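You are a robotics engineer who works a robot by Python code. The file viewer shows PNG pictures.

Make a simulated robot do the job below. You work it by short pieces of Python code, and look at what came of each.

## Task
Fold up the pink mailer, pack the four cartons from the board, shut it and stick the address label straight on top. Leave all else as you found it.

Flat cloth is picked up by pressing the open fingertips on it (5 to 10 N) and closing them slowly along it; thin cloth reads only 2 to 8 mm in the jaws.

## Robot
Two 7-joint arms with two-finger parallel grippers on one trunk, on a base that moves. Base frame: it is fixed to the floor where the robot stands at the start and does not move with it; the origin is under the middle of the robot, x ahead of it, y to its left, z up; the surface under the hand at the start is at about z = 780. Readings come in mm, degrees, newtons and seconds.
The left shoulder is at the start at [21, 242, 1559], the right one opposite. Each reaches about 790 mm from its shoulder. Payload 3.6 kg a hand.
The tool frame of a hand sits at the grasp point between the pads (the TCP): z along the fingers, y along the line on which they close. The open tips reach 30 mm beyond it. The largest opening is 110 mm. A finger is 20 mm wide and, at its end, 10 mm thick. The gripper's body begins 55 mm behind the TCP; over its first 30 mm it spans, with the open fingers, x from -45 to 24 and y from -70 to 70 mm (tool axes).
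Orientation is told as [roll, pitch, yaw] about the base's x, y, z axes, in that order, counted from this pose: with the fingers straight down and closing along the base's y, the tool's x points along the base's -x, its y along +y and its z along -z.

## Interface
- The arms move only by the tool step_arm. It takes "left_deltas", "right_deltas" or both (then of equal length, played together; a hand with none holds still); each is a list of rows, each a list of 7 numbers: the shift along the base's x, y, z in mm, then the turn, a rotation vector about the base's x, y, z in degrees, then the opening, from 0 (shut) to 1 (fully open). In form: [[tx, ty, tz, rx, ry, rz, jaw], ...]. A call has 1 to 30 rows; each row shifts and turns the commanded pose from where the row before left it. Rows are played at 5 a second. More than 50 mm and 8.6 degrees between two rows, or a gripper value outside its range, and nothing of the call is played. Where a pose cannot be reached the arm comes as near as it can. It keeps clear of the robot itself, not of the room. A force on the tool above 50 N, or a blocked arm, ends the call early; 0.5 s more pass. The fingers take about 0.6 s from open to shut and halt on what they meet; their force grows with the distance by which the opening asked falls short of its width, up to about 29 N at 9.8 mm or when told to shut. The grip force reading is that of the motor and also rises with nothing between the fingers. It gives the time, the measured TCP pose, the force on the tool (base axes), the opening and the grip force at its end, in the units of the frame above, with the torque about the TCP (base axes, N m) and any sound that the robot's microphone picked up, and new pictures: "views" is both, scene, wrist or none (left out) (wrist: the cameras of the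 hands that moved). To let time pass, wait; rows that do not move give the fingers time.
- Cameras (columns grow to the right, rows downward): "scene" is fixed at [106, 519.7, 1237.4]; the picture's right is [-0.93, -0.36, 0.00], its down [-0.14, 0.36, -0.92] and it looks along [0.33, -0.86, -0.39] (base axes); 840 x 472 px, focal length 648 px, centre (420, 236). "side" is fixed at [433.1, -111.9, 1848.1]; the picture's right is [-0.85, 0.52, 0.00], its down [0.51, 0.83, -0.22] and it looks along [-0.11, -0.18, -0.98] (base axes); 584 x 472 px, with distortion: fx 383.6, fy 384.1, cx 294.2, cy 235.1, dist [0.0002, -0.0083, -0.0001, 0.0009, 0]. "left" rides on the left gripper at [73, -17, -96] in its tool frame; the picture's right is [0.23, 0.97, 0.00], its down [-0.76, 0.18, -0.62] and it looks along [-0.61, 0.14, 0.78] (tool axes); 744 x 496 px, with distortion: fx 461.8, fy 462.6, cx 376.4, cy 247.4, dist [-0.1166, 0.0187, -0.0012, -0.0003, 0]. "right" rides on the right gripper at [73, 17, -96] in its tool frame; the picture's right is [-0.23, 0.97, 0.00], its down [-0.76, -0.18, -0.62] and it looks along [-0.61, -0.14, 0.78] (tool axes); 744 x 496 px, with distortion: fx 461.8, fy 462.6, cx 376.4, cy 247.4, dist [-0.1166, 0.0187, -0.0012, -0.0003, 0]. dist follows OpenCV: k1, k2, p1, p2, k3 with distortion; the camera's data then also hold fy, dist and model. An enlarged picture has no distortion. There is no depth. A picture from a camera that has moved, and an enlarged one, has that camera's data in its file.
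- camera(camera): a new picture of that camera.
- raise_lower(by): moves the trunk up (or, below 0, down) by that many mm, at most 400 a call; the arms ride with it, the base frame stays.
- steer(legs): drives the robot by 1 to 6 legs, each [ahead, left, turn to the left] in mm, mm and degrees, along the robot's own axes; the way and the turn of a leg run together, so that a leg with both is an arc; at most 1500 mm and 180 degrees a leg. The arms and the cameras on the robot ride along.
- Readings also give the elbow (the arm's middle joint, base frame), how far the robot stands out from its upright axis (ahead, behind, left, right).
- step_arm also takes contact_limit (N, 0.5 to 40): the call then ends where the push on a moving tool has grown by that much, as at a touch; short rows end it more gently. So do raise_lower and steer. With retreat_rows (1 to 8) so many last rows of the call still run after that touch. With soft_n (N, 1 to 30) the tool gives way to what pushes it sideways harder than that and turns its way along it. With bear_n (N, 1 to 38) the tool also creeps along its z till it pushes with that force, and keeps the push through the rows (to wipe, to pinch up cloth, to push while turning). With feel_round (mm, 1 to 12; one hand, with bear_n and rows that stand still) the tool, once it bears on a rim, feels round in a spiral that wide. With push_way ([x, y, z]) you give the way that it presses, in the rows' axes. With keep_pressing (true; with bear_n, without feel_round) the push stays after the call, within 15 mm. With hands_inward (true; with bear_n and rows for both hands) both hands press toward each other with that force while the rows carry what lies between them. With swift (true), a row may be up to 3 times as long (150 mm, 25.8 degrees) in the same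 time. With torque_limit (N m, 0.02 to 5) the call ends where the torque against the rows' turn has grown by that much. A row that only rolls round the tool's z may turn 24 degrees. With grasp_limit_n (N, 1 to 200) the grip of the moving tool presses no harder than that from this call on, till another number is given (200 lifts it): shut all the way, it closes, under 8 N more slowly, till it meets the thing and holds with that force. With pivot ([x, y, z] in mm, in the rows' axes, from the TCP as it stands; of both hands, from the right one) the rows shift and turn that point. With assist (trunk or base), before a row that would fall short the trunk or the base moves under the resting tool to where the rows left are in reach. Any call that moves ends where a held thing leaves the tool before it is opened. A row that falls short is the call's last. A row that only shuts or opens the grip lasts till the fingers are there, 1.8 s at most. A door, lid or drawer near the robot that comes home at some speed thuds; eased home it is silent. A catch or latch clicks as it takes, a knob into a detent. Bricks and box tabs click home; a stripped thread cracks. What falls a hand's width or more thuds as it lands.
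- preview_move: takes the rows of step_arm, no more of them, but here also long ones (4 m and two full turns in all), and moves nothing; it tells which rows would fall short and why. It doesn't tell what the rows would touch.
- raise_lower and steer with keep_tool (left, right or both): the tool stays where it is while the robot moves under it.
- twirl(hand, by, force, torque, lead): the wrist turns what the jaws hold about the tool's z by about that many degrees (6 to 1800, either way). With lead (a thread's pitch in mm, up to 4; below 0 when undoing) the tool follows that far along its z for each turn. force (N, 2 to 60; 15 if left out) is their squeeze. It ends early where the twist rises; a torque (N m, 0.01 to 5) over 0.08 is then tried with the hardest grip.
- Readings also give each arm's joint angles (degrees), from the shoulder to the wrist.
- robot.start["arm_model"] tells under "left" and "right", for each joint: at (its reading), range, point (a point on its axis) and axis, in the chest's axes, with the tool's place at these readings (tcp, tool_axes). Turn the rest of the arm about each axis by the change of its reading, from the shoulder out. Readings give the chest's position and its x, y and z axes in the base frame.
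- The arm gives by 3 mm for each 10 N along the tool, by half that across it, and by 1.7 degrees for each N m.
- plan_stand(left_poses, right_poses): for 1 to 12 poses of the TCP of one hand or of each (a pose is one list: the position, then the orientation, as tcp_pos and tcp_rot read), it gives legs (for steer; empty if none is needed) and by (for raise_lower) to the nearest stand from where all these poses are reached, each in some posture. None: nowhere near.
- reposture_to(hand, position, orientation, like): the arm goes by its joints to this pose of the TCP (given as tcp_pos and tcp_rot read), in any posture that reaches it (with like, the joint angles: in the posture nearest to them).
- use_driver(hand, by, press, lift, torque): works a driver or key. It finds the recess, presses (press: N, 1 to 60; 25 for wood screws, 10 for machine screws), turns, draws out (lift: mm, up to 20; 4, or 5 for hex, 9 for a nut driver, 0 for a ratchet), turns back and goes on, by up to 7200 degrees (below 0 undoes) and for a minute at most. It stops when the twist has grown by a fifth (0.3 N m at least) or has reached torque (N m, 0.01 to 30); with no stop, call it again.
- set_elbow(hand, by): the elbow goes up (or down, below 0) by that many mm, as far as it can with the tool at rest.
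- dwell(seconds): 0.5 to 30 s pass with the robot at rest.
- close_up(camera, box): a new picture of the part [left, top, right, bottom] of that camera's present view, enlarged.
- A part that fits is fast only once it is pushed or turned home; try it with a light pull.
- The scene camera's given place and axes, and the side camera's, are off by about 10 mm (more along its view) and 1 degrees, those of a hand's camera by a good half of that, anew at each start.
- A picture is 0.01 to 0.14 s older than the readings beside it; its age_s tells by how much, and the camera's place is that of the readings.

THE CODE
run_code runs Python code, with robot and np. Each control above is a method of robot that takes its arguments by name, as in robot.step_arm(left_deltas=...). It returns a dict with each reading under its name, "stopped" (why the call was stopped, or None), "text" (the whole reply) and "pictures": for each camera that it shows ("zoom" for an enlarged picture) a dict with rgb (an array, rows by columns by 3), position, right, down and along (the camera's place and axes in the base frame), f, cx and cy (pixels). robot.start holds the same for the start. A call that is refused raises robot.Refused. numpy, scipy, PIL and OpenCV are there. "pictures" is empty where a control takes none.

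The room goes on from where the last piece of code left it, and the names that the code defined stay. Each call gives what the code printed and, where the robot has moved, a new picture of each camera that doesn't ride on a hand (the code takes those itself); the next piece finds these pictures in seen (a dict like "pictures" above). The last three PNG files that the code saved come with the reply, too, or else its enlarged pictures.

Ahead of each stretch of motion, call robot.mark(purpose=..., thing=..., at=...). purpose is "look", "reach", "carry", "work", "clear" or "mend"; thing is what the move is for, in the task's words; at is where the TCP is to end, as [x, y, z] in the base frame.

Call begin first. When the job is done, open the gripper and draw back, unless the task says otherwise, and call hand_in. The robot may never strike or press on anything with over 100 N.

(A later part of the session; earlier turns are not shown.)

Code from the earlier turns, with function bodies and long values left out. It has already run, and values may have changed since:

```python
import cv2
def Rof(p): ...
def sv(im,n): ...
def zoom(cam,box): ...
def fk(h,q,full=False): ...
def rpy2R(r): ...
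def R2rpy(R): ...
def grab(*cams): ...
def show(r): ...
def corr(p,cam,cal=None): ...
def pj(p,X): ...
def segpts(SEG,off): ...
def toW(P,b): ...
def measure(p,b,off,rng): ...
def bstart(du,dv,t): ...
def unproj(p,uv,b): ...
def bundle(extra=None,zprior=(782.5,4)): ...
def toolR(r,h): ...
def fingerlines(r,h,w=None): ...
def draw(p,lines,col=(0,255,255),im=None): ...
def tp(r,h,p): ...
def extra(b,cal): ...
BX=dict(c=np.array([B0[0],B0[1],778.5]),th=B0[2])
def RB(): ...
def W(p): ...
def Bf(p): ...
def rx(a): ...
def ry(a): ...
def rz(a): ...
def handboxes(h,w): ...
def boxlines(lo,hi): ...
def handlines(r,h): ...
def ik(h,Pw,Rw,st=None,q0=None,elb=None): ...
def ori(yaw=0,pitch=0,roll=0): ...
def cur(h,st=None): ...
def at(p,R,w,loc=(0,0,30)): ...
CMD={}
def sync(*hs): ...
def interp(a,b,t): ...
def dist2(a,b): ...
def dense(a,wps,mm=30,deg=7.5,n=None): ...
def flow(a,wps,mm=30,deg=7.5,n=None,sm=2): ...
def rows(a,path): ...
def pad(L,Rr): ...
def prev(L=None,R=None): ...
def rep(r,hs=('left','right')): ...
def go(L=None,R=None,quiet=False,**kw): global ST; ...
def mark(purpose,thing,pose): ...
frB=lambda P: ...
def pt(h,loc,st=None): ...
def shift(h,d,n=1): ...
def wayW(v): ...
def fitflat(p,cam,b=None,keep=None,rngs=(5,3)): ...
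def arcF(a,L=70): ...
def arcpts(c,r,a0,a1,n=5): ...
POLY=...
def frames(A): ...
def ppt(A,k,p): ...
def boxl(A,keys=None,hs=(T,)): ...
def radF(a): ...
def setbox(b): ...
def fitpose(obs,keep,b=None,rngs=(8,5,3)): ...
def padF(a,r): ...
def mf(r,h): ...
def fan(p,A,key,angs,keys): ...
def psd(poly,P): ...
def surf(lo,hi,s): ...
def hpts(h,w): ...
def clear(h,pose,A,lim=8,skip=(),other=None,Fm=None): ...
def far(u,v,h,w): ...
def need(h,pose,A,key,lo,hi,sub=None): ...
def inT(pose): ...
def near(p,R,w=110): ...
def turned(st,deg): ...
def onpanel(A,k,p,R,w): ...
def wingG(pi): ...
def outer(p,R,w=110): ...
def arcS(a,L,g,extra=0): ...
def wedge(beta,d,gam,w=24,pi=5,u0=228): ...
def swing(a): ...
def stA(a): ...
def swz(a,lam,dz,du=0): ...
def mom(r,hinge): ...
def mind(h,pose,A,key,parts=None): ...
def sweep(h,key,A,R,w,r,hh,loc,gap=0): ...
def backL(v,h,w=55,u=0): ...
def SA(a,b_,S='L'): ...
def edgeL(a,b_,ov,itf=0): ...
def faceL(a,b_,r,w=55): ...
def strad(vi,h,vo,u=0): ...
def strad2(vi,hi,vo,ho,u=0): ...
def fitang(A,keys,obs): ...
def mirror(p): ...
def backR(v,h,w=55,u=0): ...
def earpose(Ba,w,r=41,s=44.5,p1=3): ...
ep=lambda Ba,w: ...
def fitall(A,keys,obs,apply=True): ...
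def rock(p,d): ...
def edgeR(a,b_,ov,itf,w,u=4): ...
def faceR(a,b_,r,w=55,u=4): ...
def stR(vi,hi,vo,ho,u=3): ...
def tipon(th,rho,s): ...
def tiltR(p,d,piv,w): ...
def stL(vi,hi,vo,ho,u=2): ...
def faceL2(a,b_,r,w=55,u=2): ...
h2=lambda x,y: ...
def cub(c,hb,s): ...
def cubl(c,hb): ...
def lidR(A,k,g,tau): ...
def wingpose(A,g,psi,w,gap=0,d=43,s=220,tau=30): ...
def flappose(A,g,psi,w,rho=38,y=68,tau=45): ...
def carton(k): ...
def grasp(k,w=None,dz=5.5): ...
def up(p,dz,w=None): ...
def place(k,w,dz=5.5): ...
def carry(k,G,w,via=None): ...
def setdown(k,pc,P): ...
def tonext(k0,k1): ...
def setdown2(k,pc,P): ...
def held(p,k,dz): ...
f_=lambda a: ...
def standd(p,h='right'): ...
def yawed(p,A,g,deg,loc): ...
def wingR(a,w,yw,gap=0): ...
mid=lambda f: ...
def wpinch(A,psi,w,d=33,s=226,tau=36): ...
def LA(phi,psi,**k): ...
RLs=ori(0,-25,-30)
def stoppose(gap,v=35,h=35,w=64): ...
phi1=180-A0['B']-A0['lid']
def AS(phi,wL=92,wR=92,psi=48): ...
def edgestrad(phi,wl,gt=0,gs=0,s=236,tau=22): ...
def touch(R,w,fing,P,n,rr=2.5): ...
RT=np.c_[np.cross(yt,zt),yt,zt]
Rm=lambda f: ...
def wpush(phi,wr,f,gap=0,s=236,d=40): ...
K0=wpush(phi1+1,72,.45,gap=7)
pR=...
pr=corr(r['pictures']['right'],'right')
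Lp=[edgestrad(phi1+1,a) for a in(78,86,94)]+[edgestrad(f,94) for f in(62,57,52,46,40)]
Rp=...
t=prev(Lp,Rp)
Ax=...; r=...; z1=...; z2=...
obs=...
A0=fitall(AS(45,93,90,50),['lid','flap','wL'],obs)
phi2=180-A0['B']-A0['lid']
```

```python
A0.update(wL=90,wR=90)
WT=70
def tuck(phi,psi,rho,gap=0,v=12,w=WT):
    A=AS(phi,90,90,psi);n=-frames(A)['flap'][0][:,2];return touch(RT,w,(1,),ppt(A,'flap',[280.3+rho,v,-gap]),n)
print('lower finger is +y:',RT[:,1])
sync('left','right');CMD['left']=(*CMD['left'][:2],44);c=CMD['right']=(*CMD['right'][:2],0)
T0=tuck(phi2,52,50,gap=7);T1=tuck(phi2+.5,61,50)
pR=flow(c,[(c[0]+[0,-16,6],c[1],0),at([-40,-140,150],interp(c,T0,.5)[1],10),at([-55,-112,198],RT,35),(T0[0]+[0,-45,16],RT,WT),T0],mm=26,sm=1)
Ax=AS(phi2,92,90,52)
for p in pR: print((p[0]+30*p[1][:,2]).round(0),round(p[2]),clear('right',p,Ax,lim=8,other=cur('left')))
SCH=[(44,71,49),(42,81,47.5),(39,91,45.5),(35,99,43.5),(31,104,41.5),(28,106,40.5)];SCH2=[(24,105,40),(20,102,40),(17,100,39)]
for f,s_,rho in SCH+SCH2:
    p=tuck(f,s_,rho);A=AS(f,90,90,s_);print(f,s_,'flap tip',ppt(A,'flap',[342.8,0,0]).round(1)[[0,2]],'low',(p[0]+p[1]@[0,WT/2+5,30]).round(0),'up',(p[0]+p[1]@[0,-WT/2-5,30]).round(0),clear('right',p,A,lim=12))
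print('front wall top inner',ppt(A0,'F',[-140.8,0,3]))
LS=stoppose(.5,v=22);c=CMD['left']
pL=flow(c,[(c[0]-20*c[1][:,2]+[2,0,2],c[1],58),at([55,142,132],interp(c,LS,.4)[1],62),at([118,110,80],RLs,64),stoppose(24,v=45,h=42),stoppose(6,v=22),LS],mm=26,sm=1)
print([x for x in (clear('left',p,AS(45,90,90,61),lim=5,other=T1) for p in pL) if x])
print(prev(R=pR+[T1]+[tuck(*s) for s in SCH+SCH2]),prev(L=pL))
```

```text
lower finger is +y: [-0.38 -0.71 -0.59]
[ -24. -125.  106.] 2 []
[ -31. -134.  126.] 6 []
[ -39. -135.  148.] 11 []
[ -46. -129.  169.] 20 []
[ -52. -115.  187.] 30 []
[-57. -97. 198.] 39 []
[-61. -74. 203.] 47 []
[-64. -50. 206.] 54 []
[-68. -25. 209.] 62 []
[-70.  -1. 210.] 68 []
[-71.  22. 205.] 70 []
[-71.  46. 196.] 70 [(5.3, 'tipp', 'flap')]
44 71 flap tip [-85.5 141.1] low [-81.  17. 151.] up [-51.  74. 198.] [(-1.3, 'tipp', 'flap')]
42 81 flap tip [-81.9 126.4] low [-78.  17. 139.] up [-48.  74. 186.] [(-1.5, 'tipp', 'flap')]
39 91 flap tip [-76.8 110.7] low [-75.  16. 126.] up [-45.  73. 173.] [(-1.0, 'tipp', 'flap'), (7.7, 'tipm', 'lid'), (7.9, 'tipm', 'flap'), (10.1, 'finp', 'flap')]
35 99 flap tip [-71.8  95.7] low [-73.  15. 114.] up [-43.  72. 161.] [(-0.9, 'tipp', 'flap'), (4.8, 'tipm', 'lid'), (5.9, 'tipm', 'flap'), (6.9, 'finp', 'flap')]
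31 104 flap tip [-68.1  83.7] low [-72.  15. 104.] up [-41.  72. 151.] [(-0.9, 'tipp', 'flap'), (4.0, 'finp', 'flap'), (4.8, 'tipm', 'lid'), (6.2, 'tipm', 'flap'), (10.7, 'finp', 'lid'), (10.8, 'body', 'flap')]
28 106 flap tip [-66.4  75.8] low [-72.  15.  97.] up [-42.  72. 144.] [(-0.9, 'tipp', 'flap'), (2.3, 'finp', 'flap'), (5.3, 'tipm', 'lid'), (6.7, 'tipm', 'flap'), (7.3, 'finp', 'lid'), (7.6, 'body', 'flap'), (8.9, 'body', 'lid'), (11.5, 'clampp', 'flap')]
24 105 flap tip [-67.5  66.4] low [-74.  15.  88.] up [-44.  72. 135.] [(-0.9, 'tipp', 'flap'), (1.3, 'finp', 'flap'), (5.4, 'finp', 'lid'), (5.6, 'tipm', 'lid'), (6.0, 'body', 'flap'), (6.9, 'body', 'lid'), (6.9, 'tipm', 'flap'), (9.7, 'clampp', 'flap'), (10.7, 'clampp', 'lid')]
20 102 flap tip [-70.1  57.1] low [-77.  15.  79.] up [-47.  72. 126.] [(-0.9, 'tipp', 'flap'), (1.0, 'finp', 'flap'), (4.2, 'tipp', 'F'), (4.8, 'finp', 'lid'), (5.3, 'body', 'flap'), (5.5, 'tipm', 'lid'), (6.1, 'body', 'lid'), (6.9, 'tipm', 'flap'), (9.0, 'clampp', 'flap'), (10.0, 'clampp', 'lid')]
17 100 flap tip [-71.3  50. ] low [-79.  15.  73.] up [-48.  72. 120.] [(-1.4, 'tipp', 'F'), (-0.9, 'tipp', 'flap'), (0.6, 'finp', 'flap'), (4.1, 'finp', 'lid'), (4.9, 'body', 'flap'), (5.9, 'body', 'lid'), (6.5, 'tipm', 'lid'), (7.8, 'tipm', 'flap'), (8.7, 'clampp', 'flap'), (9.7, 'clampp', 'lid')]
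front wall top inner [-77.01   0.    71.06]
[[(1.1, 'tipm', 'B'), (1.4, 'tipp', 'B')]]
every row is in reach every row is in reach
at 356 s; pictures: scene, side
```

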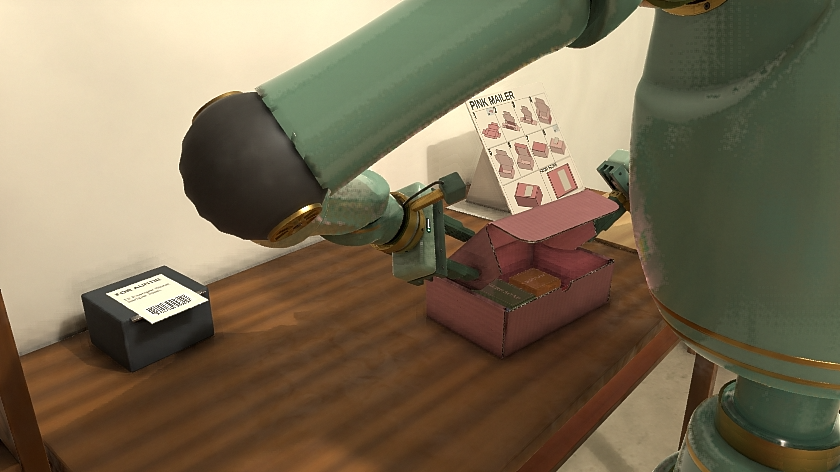

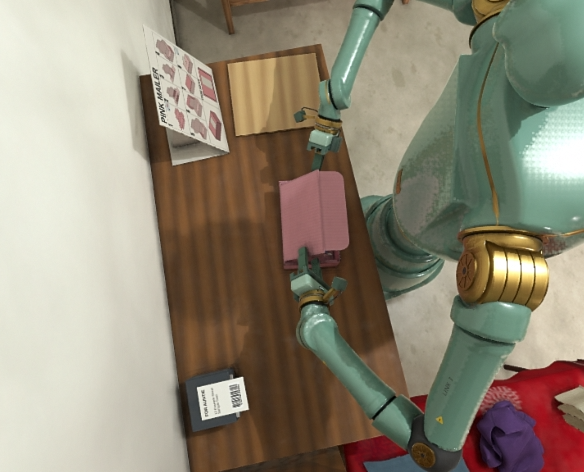

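```python
zt=np.array([.14,.65,-.75]);zt/=np.linalg.norm(zt);yt=-np.array([.39,.65,.64]);yt-=zt*(yt@zt);yt/=np.linalg.norm(yt);RT=np.c_[np.cross(yt,zt),yt,zt]
SCH=[(44,71,49),(42,81,47.5),(39,91,45.5),(35,98,43.5),(31,103,41.5),(28,104.5,40.5)];SCH2=[(24,104,40),(20.5,101.5,39.5)]
for f,s_,rho in SCH+SCH2:
    p=tuck(f,s_,rho);A=AS(f,90,90,s_);print(f,s_,'flap tip',ppt(A,'flap',[342.8,0,0]).round(1)[[0,2]],'low',(p[0]+p[1]@[0,WT/2+5,30]).round(0),'up',(p[0]+p[1]@[0,-WT/2-5,30]).round(0),clear('right',p,A,lim=10))
c=CMD['right'];T0=tuck(phi2,52,50,gap=7);T1=tuck(phi2+.5,61,50)
pR=flow(c,[(c[0]+[0,-16,6],c[1],0),at([-40,-140,150],interp(c,T0,.5)[1],10),at([-55,-112,198],RT,35),(T0[0]+[0,-45,16],RT,WT),T0],mm=26,sm=1)
bad=[x for x in (clear('right',p,Ax,lim=4,other=cur('left')) for p in pR) if x];print(bad,[x for x in (clear('left',p,AS(45,90,90,61),lim=5,other=T1) for p in pL) if x])
t=prev(R=pR+[T1]+[tuck(*s) for s in SCH+SCH2]);print(t)
if t.startswith('every') and not bad:
    mark('reach','tuck flap of the lid of the pink mailer',T1);r=go(R=pR+dense(T0,[T1],n=2),views='wrist')
    Ay=AS(44.5,92,90,61)
    z2=corr(zoom('scene',[400,150,660,365]),'scene');sv(draw(z2,boxl(Ay,['F','B','lid','flap','wR','wL','oL','oR'])),'a.png')
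    pr=corr(r['pictures']['right'],'right');sv(draw(pr,boxl(Ay,['lid','flap'],hs=(0,))),'b.png')
    z1=corr(zoom('side',[235,140,365,290]),'side');sv(draw(z1,boxl(Ay)),'c.png')
```

```text
44 71 flap tip [-85.5 141.1] low [-80.  18. 150.] up [-49.  70. 202.] [(-1.3, 'tipp', 'flap')]
42 81 flap tip [-81.9 126.4] low [-78.  17. 138.] up [-46.  70. 190.] [(-1.4, 'tipp', 'flap')]
39 91 flap tip [-76.8 110.7] low [-75.  17. 125.] up [-43.  69. 177.] [(-1.2, 'tipp', 'flap')]
35 98 flap tip [-72.8  96.2] low [-73.  16. 113.] up [-42.  69. 165.] [(-1.0, 'tipp', 'flap'), (8.9, 'tipm', 'lid'), (9.8, 'tipm', 'flap')]
31 103 flap tip [-69.1  84. ] low [-72.  16. 104.] up [-41.  68. 155.] [(-1.1, 'tipp', 'flap'), (7.4, 'finp', 'flap'), (8.3, 'tipm', 'lid'), (9.5, 'tipm', 'flap')]
28 104.5 flap tip [-68.   76.2] low [-73.  16.  97.] up [-41.  68. 148.] [(-1.2, 'tipp', 'flap'), (6.0, 'finp', 'flap'), (8.4, 'tipm', 'lid'), (9.7, 'tipm', 'flap')]
24 104 flap tip [-68.6  66.6] low [-74.  16.  88.] up [-43.  68. 139.] [(-1.2, 'tipp', 'flap'), (4.9, 'finp', 'flap'), (8.4, 'tipm', 'lid'), (9.8, 'tipm', 'flap')]
20.5 101.5 flap tip [-70.7  58.5] low [-77.  15.  80.] up [-45.  68. 131.] [(-1.2, 'tipp', 'flap'), (4.5, 'finp', 'flap'), (5.3, 'tipp', 'F'), (8.8, 'tipm', 'lid')]
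[] [[(1.1, 'tipm', 'B'), (1.4, 'tipp', 'B')]]
every row is in reach
t 359.3 stopped: None
  left tcp [  4.93 124.34 127.4 ] tip [  5.14  98.95 111.42] z [ 0.01 -0.85 -0.53] w 44.0 grip 0.9 F [1.11 1.3  0.4 ] cmd-meas [0.  0.  0.5] q [7.5, 66.0, -40.7, 113.0, 125.0, -41.4, 54.2]
  right tcp [-72.66  24.56 208.1 ] tip [-68.64  44.24 185.82] z [ 0.13  0.66 -0.74] w 70.0 grip 0.1 F [-0.71  1.09  1.4 ] cmd-meas [ 0.89  0.16 -0.97] q [69.0, 18.4, -96.4, 122.8, 64.6, -60.1, -38.9]
  > right joints allow a turn about the tool's z of: [130.0, -180.0]
  > stops so far: 1, the hardest at 60 N
at 359 s; pictures: scene, side, a.png, b.png, c.png
```

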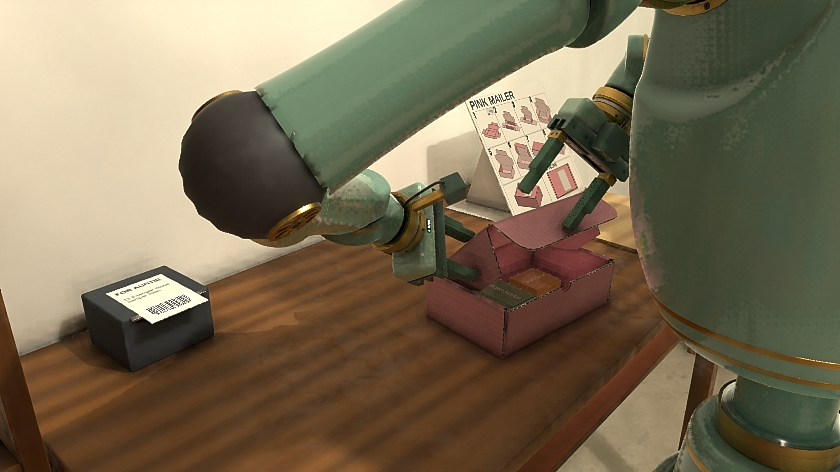

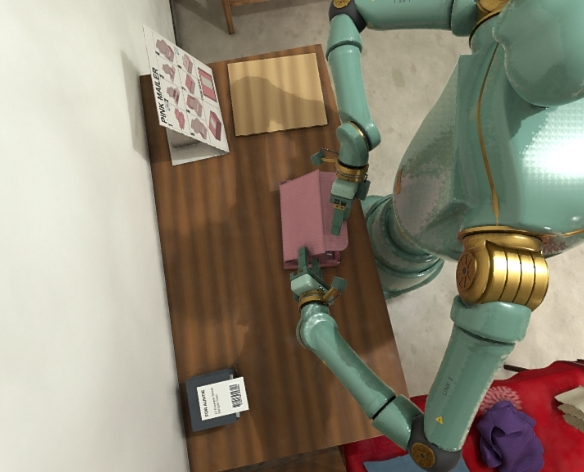

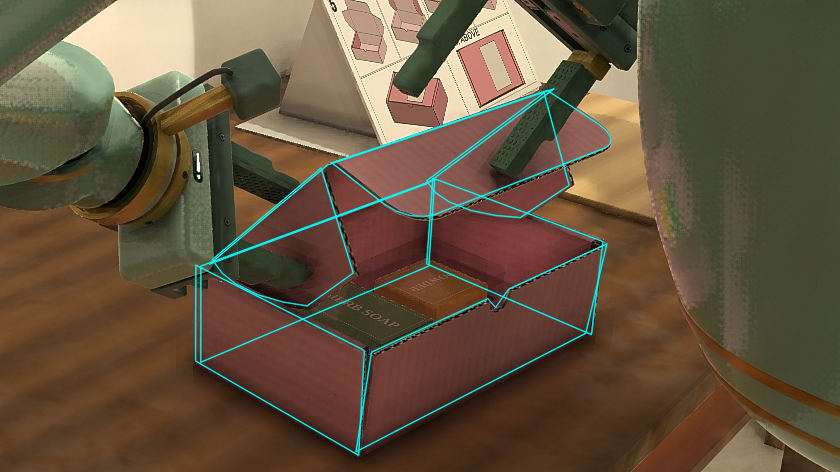

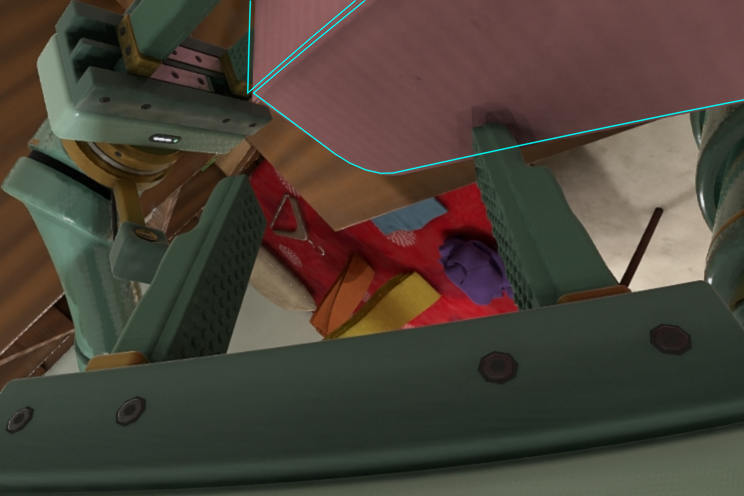

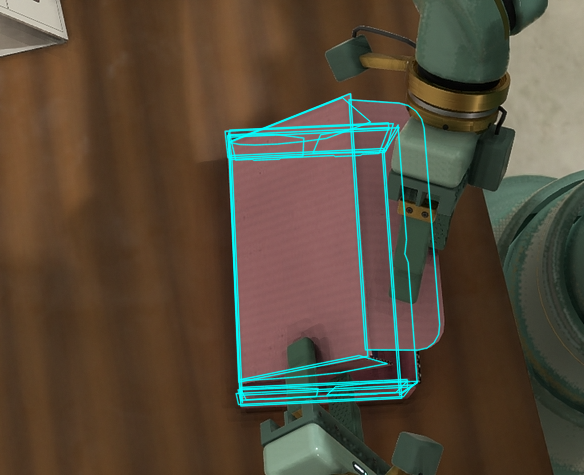

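```python
mark('reach','back wall of the pink mailer',LS);r=go(L=pL,quiet=True);print(r['stopped'],RB().T@np.array(r['left_ft_force']),cur('left')[0]-LS[0])
if not r['stopped']:
    pT=[tuck(*s) for s in SCH]
    mark('work','tuck flap of the lid of the pink mailer',pT[-1]);r=go(R=pT+[pT[-1]],contact_limit=10,views='wrist')
    Ay=AS(28,90,90,104.5)
    z2=corr(zoom('scene',[410,190,640,365]),'scene');sv(draw(z2,boxl(Ay,['F','B','lid','flap','wL','oL','oR'])),'a.png');sv(z2['rgb'],'c.png')
    pr=corr(r['pictures']['right'],'right');sv(draw(pr,boxl(Ay,['lid','flap','F'],hs=(0,))),'b.png')
```

```text
None [-0.15  0.49 -0.7 ] [-2.19 -1.57 -0.95]
t 365.1 stopped: None
  left tcp [95.41 33.55 59.8 ] tip [82.68 20.13 36.18] z [-0.42 -0.45 -0.79] w 62.9 grip 0.0 F [ 1.86  1.82 -0.5 ] cmd-meas [ 0.33  2.04 -1.25] q [46.4, 28.8, -59.4, 68.3, 118.5, -96.0, 58.1]
  right tcp [-62.26  22.85 146.2 ] tip [-58.24  42.53 123.92] z [ 0.13  0.66 -0.74] w 70.0 grip 0.1 F [-1.51 -1.4   1.7 ] cmd-meas [ 1.24 -0.37 -1.27] q [62.9, 18.7, -99.6, 114.2, 58.7, -51.7, -47.9]
  > right joints allow a turn about the tool's z of: [250.0, -230.0]
  > stops so far: 1, the hardest at 60 N
at 365 s; pictures: scene, side, a.png, c.png, b.png
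```

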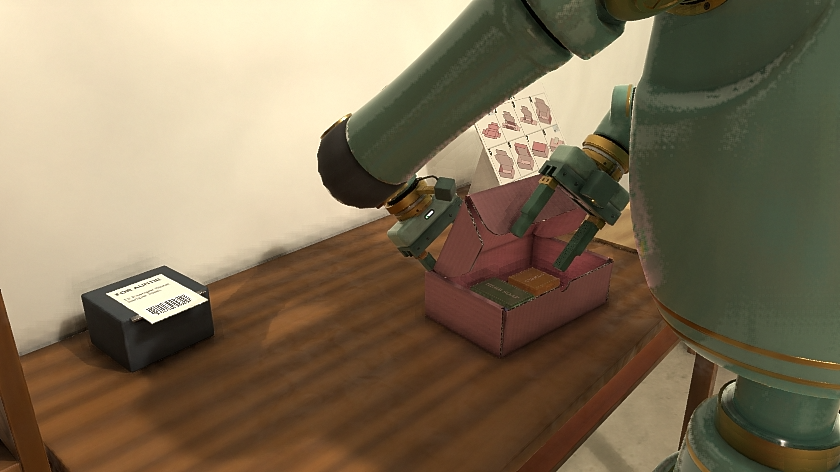

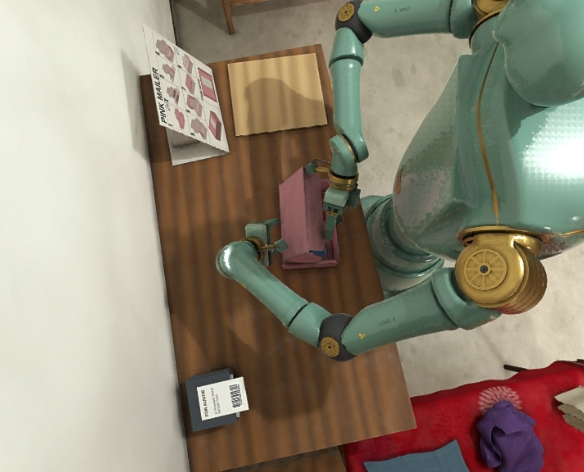

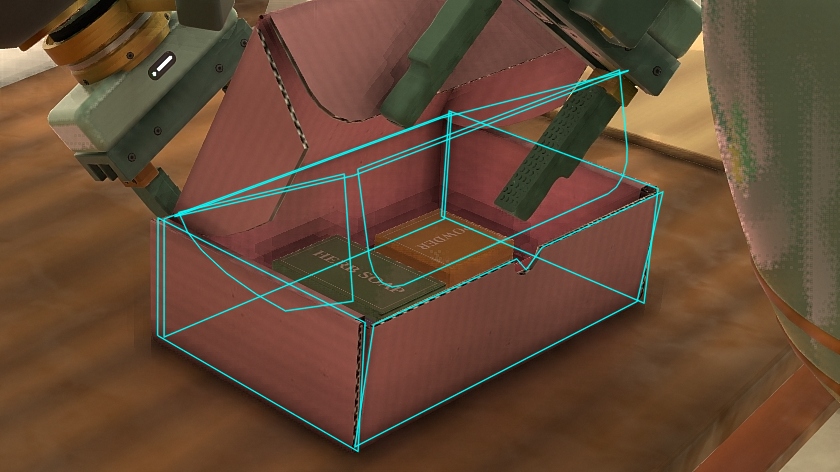

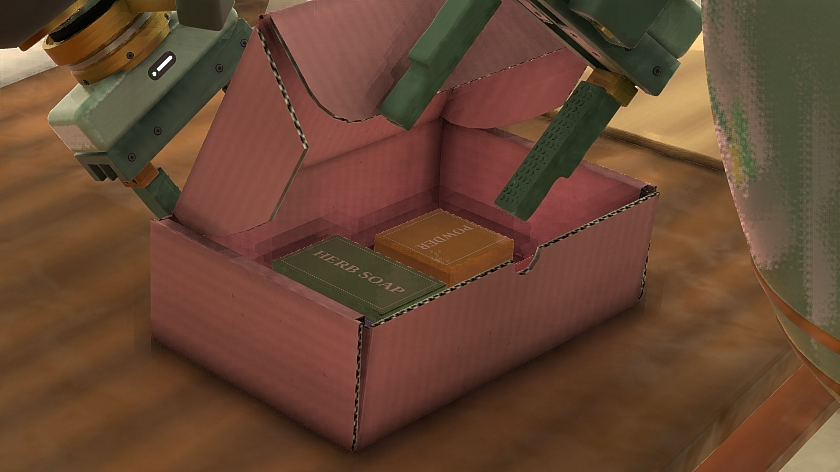

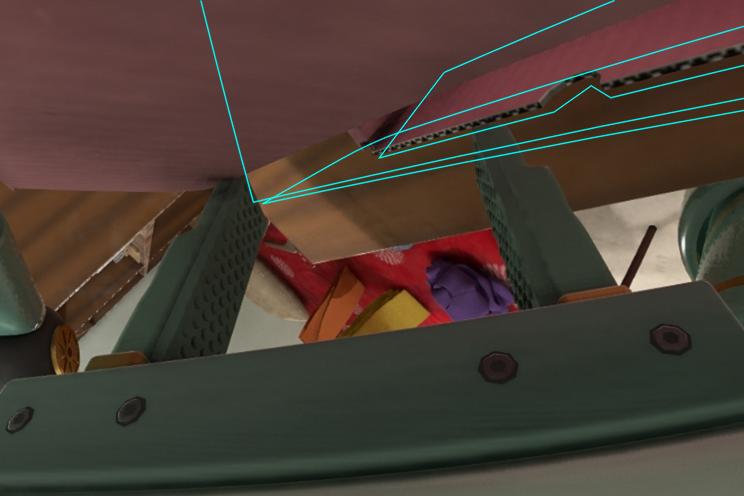

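```python
za=corr(zoom('scene',[420,160,640,365]),'scene');sv(np.clip(za['rgb'].astype(float)*1.4,0,255).astype('uint8'),'a.png')
zb=corr(zoom('scene',[420,185,560,295]),'scene');sv(np.clip(zb['rgb'].astype(float)*1.6,0,255).astype('uint8'),'b.png')
pl=corr(r['pictures']['left'],'left') if 'left' in r['pictures'] else corr(grab('left')[0],'left')
z1=corr(zoom('side',[255,150,365,280]),'side');sv(np.hstack([cv2.copyMakeBorder(z1['rgb'],0,496-z1['rgb'].shape[0],0,0,0),pl['rgb']]),'c.png')
print(pt('right',(0,-35,30)),pt('right',(0,35,30)),RB().T@np.array(r['right_wrist_torque']))
```

```text
[-44.58  65.42 146.6 ] [-71.9   19.64 101.24] [ 0.06 -0.06  0.09]
at 365 s; pictures: a.png, b.png, c.png
```

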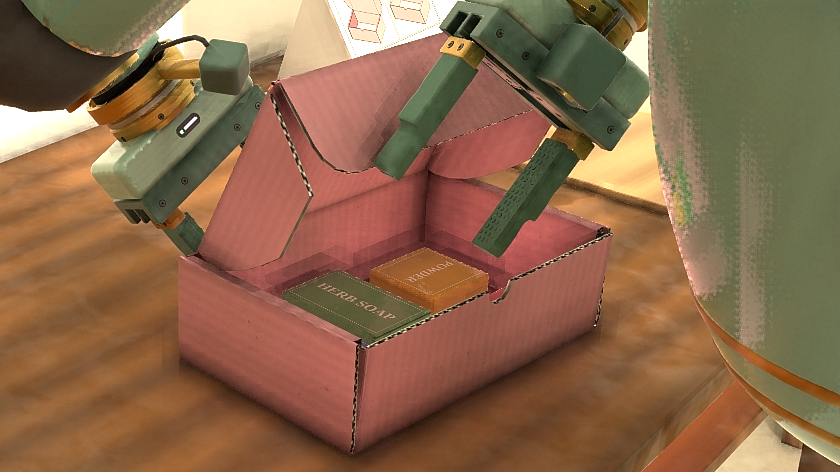

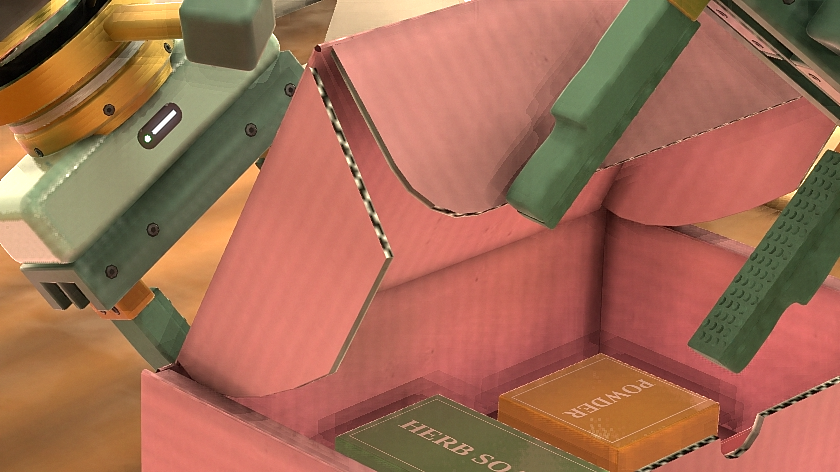

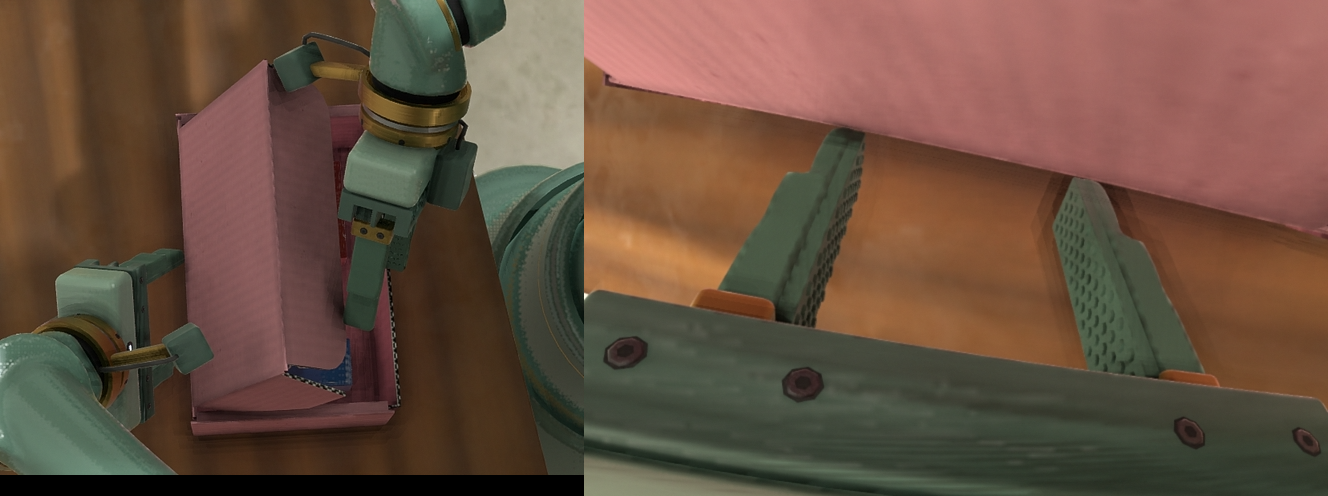

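```python
obs=[(za,'oL',[-73,116,1.5],(353,453)),(za,'oR',[-73,-116,1.5],(597,327)),(za,'F',[-140.8,113,1.5],(362,346)),(za,'F',[-140.8,-113,1.5],(611,233)),(za,'oL',[73,185.5,0],(179,258)),(za,'oL',[73,116,0],(179,362)),(za,'lid',[280.3,105,1.5],(275,83)),(za,'wL',[252,164.5,1.5],(311,194)),(za,'wL',[202,164.5,1.5],(280,258)),(za,'flap',[342.8,80,1.5],(352,171)),
(z1,'lid',[280.3,-105,0],(267,62)),(z1,'lid',[280.3,105,0],(286,373)),(z1,'flap',[342.8,80,1.5],(346,347)),(z1,'oL',[73,116,0],(193,434)),(z1,'F',[-140.8,113,1.5],(399,405)),(z1,'B',[140.5,-113,1.5],(178,115))]
A0=fitall(AS(60,87,87,100),['B','lid','flap','wL'],obs);phi3=180-A0['B']-A0['lid'];print('phi',phi3)
sv(draw(za,boxl(A0,['F','B','lid','flap','wR','wL','oL','oR'])),'a.png');sv(draw(z1,boxl(A0)),'b.png')
print(clear('right',cur('right'),A0,lim=10),clear('left',cur('left'),A0,lim=10))
Fm=frames(A0)['flap'];m=cur('right');V=np.array([[a*10,-(35+b),30] for a in(-1,1) for b in(0,10)])@m[1].T+m[0];print(((V-Fm[1])@Fm[0]-[280.3,0,0]).round(1))
```

```text
shift [1.4 1.4 0. ] turn 0.27 {'B': np.float64(90.9), 'lid': np.float64(25.9), 'flap': np.float64(111.0), 'wL': np.float64(81.7)} res mm [-1.2  1.2  0.1 -0.6  3.4  0.6  1.9 -0.1 -0.8 -1.  -1.  -3.2 -0.6  0.5  0.2  1.4 -0.1 -0.2  3.1  1.1 -0.9 -1.9 -0.6 -1.  -0.6 -2.5 -0.5  1.5  0.9
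  0.9  1.   2.6]
phi 63.22560673254252
[(-1.3, 'cam', 'flap'), (-1.2, 'cam', 'lid'), (-1.2, 'cam', 'wR'), (-1.0, 'tipm', 'flap')] [(0.4, 'tipm', 'B'), (0.4, 'tipp', 'B'), (6.1, 'tipm', 'lid'), (6.5, 'cam', 'lid')]
[[ 76.7  68.  -12.2]
 [ 69.2  74.6 -13.7]
 [ 67.   60.4   3.5]
 [ 59.5  66.9   2.1]]
at 365 s; pictures: a.png, b.png
```

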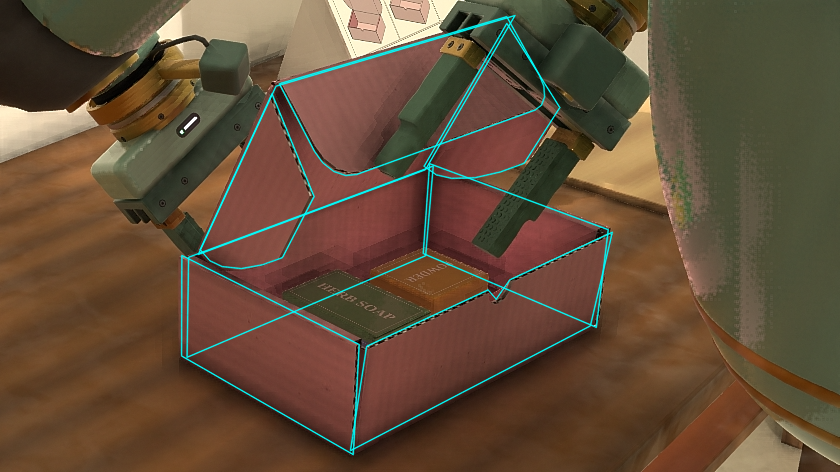

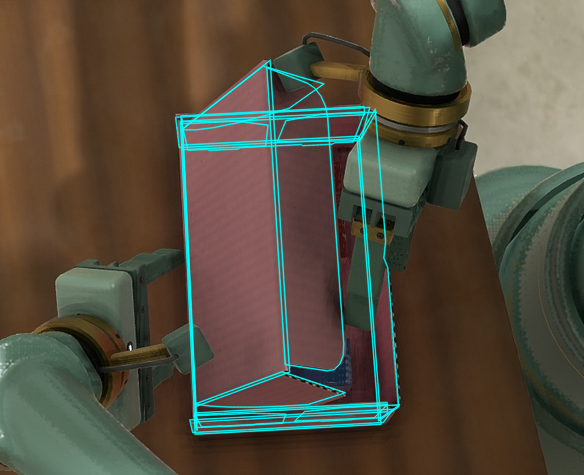

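```python
def camd(h,p,A,keys=('lid','flap','wR','wL')):
    s=-1 if h=='left' else 1;al=np.array([-.61,-.14*s,.78]);rt=np.array([-.23*s,.97,0]);dn=np.cross(al,rt);c=np.array([73,17*s,-96])-al*16
    g=np.linspace(-17,17,7);X=np.array([c+a*al+b*rt+d*dn for a in g for b in g for d in g])@p[1].T+p[0];Fm=frames(A);o=[]
    for k in keys:
        Q=(X-Fm[k][1])@Fm[k][0];o.append(np.hypot(np.maximum(psd(POLY[k],Q[:,:2]),0),np.maximum(np.abs(Q[:,2]-1.5)-1.5,0)).min())
    return round(min(o),1)
print('cam now',camd('right',cur('right'),A0),camd('left',cur('left'),A0))
zb=corr(zoom('scene',[420,255,470,290]),'scene');sv(np.clip(zb['rgb'].astype(float)*1.6,0,255).astype('uint8'),'a.png')
zc=corr(zoom('scene',[525,218,580,255]),'scene');sv(np.clip(zc['rgb'].astype(float)*1.6,0,255).astype('uint8'),'b.png')
sv(zoom('side',[295,155,345,200])['rgb'],'c.png')
def lidpush(phi,R,w=0,gap=0,s=205,v=48):
    A=AS(phi,90,90,100);n=-frames(A)['lid'][0][:,2];return touch(R,w,(1,-1),ppt(A,'lid',[s,v,-gap]),n)
def guide(phi,psi,rho,R,w,gap=0,v=64):
    A=AS(phi,90,90,psi);n=-frames(A)['flap'][0][:,2];return touch(R,w,(-1,) if w>0 else (1,-1),ppt(A,'flap',[280.3+rho,v,-gap]),n)
m=cur('right');Rz=lambda a:m[1]@rz(a)
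for a in(-25,0,25): p=guide(58,106,50,Rz(a),50);print(a,p[1][:,0],camd('right',p,AS(58,90,90,106)),clear('right',p,AS(58,90,90,106),lim=8))
```

```text
cam now 0.0 20.7
-25 [ 0.99 -0.07  0.12] 23.6 [(-1.5, 'finp', 'flap'), (-1.4, 'body', 'flap'), (-1.2, 'tipm', 'flap'), (4.6, 'tipp', 'flap'), (6.3, 'clampp', 'flap')]
0 [ 0.91 -0.38 -0.17] 1.8 [(-1.5, 'cam', 'lid'), (-1.4, 'cam', 'flap'), (-1.3, 'tipm', 'flap'), (4.8, 'cam', 'wR')]
25 [ 0.66 -0.62 -0.43] 13.8 [(-1.4, 'tipm', 'flap'), (-1.2, 'cam', 'flap'), (6.5, 'cam', 'lid')]
at 365 s; pictures: a.png, b.png, c.png
```

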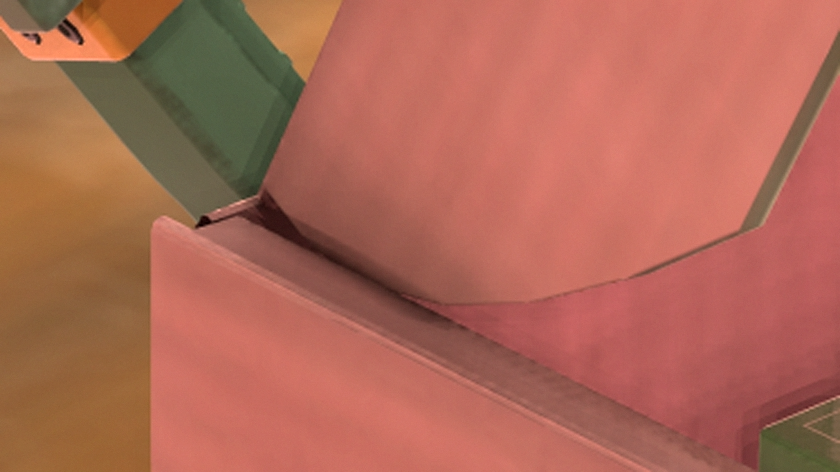

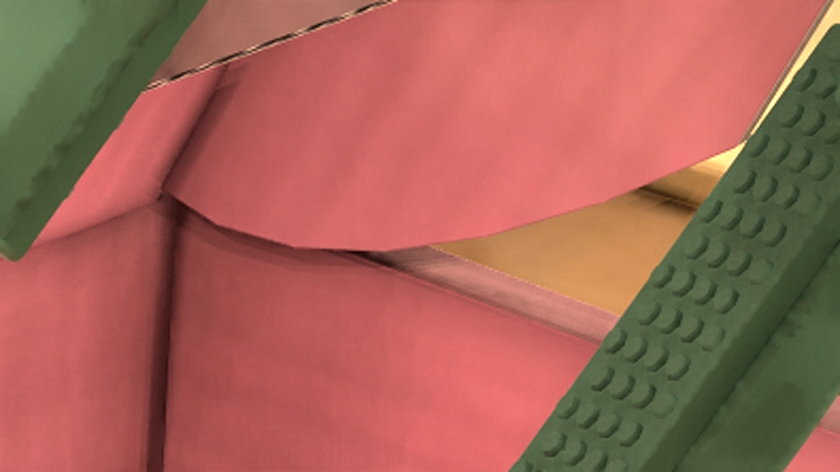

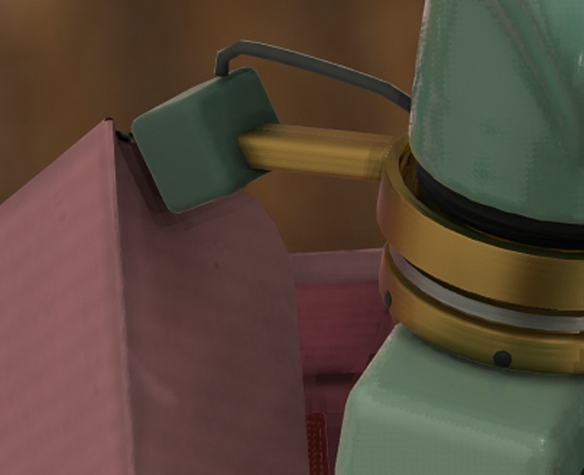

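```python
SC=[(60,107,55,44),(56,105,50,20),(50,104,47,0),(44,104,45,0),(38,104,44,0),(32,104,43,0),(28,104,42,0)]
res=[]
for a in(0,-10,-20,-30):
  for pit in(0,6,12):
    for rol in (0,-10):
        Re=rx(rol)@ry(-pit)@m[1]@rz(a);worst=99;cm=99
        for i,(f,s_,rho,w) in enumerate(SC):
            R=interp((m[0],m[1],0),(m[0],Re,0),min(1,(i+1)/3))[1];p=guide(f,s_,rho,R,w);A=AS(f,90,90,s_)
            cl_=[x for x in clear('right',p,A,lim=15) if x[1] not in('tipm','cam') and not(w==0 and x[1]=='tipp')];worst=min([worst]+[x[0] for x in cl_]);cm=min(cm,camd('right',p,A))
        res.append((min(worst,cm),worst,cm,a,pit,rol))
for x in sorted(res)[::-1][:8]: print(x)
```

```text
(2.1, 2.1, np.float64(3.0), 0, 0, 0)
(1.9, 1.9, np.float64(8.6), 0, 0, -10)
(1.2, 1.2, np.float64(4.9), 0, 6, 0)
(0.9, 0.9, np.float64(10.2), 0, 6, -10)
(0.5, 0.5, np.float64(6.5), 0, 12, 0)
(-0.1, -0.1, np.float64(11.6), 0, 12, -10)
(-0.2, -0.2, np.float64(6.7), -10, 0, -10)
(-0.3, -0.3, np.float64(1.3), -10, 0, 0)
at 365 s; pictures: none, as the robot has not moved
```

```python
for a,pit,rol in[(0,6,-10),(0,12,-10),(-10,12,-15)]:
    Re=rx(rol)@ry(-pit)@m[1]@rz(a);print(a,pit,rol,Re[:,2]);pp=[]
    for i,(f,s_,rho,w) in enumerate(SC):
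        R=interp((m[0],m[1],0),(m[0],Re,0),min(1,(i+1)/3))[1];p=guide(f,s_,rho,R,w);A=AS(f,90,90,s_);pp.append(p)
        print('  ',f,(p[0]+30*R[:,2]).round(0),camd('right',p,A),[x for x in clear('right',p,A,lim=9) if x[1]!='cam'])
    print(prev(R=pp))
```

```text
0 6 -10 [ 0.21  0.52 -0.83]
   60 [-57.  50. 137.] 10.2 [(-1.4, 'tipm', 'flap')]
   56 [-56.  58. 142.] 20.3 [(-1.3, 'tipm', 'flap'), (0.9, 'tipp', 'flap')]
   50 [-56.  71. 143.] 37.4 [(-1.2, 'tipp', 'flap'), (-0.5, 'tipm', 'flap')]
   44 [-63.  68. 129.] 34.3 [(-1.0, 'tipm', 'flap'), (-1.0, 'tipp', 'flap')]
   38 [-70.  66. 115.] 31.5 [(-1.1, 'tipm', 'flap'), (-0.4, 'tipp', 'flap')]
   32 [-74.  64. 100.] 30.4 [(-1.2, 'tipm', 'flap'), (0.2, 'tipp', 'flap')]
   28 [-76.  63.  91.] 31.2 [(-1.2, 'tipm', 'flap'), (0.6, 'tipp', 'flap'), (7.6, 'finm', 'flap')]
every row is in reach
0 12 -10 [ 0.29  0.52 -0.8 ]
   60 [-56.  50. 137.] 11.6 [(-1.4, 'tipm', 'flap')]
   56 [-55.  58. 141.] 23.1 [(-1.4, 'tipm', 'flap'), (-0.1, 'tipp', 'flap')]
   50 [-56.  73. 143.] 42.1 [(-1.4, 'tipp', 'flap'), (0.1, 'tipm', 'flap')]
   44 [-62.  71. 131.] 39.4 [(-1.2, 'tipp', 'flap'), (-0.4, 'tipm', 'flap')]
   38 [-68.  69. 116.] 35.9 [(-1.0, 'tipp', 'flap'), (-0.9, 'tipm', 'flap')]
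   32 [-73.  66. 101.] 33.3 [(-1.1, 'tipm', 'flap'), (-0.5, 'tipp', 'flap')]
   28 [-75.  64.  91.] 32.9 [(-1.1, 'tipm', 'flap'), (-0.1, 'tipp', 'flap')]
every row is in reach
-10 12 -15 [ 0.29  0.45 -0.84]
   60 [-55.  49. 137.] 12.3 [(-1.5, 'tipm', 'flap')]
   56 [-53.  56. 142.] 34.7 [(-1.5, 'tipm', 'flap'), (-1.4, 'tipp', 'flap'), (8.4, 'finp', 'flap')]
   50 [-57.  73. 142.] 59.2 [(-1.5, 'tipp', 'flap'), (0.7, 'tipm', 'flap')]
   44 [-63.  72. 131.] 58.1 [(-1.4, 'tipp', 'flap'), (0.3, 'tipm', 'flap')]
   38 [-68.  71. 118.] 56.7 [(-1.3, 'tipp', 'flap'), (-0.1, 'tipm', 'flap')]
   32 [-72.  70. 104.] 55.9 [(-1.1, 'tipp', 'flap'), (-0.4, 'tipm', 'flap')]
   28 [-74.  68.  94.] 55.9 [(-1.0, 'tipp', 'flap'), (-0.6, 'tipm', 'flap')]
every row is in reach
at 365 s; pictures: scene, side
```

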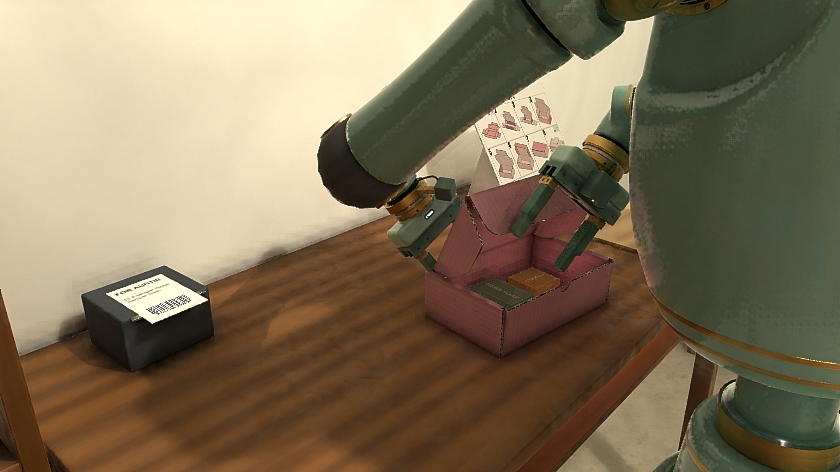

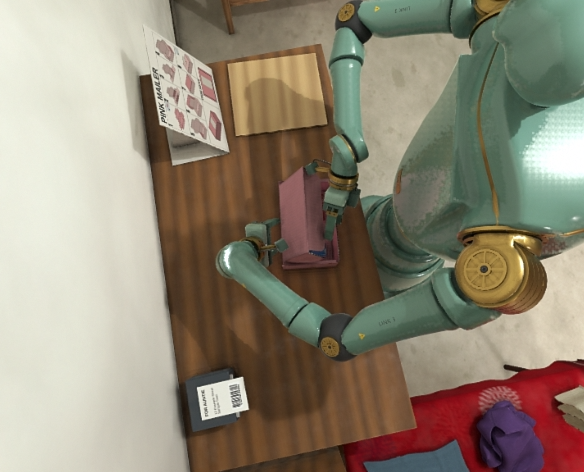

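```python
SC=[(60,107,55),(56,105,50),(50,104,47),(45,104,45),(41,104,44),(37,104,44),(33,104,43),(28,104,42),(24,103.5,41),(21,102,40)]
res=[]
for a in(0,10,20,30):
  for pit in(0,6):
    for rol in (0,-10,-20):
      for w in (70,58):
        Re=rx(rol)@ry(-pit)@m[1]@rz(a);worst=(99,);cm=99
        for i,(f,s_,rho) in enumerate(SC):
            R=interp((m[0],m[1],0),(m[0],Re,0),min(1,(i+1)/3))[1];p=guide(f,s_,rho,R,w);A=AS(f,90,90,s_)
            cl_=[x for x in clear('right',p,A,lim=15) if x[1] not in('tipm','cam')];worst=min([worst]+[x+(f,) for x in cl_]);cm=min(cm,camd('right',p,A))
        res.append((min(worst[0],cm),worst,cm,a,pit,rol,w))
for x in sorted(res)[::-1][:6]: print(x)
```

```text
(5.7, (5.7, 'finm', 'flap', 21), np.float64(14.4), 0, 6, -20, 58)
(5.7, (5.7, 'finm', 'flap', 21), np.float64(13.4), 0, 6, -20, 70)
(5.3, (5.3, 'tipp', 'F', 37), np.float64(7.9), 0, 6, -10, 70)
(4.8, (4.8, 'finm', 'flap', 21), np.float64(16.2), 10, 6, -20, 58)
(4.8, (4.8, 'finm', 'flap', 21), np.float64(15.3), 10, 6, -20, 70)
(4.6, (4.6, 'finm', 'flap', 21), np.float64(7.7), 10, 6, -10, 58)
at 365 s; pictures: none, as the robot has not moved
```

```python
import inspect
print(A0,BX)
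ps=grab('scene','side','left','right')
sv(np.hstack([ps[0]['rgb'],ps[1]['rgb']]),'a.png')
sv(np.hstack([ps[2]['rgb'],ps[3]['rgb']]),'b.png')
```

```text
{'B': 90.85398328348938, 'lid': 25.920409983968092, 'wL': 81.69261286306883, 'eBL': 90, 'eBR': 90, 'F': 83.83355856520552, 'eFL': 90, 'eFR': 90, 'oL': 90, 'sL': 88, 'iL': 92, 'sR': 88, 'iR': 92, 'oR': 90, 'wR': 87, 'flap': 110.96171078304104} {'c': array([ 274.7 , -316.89,  779.3 ]), 'th': np.float64(-28.459204981372377)}
at 365 s; pictures: a.png, b.png
```

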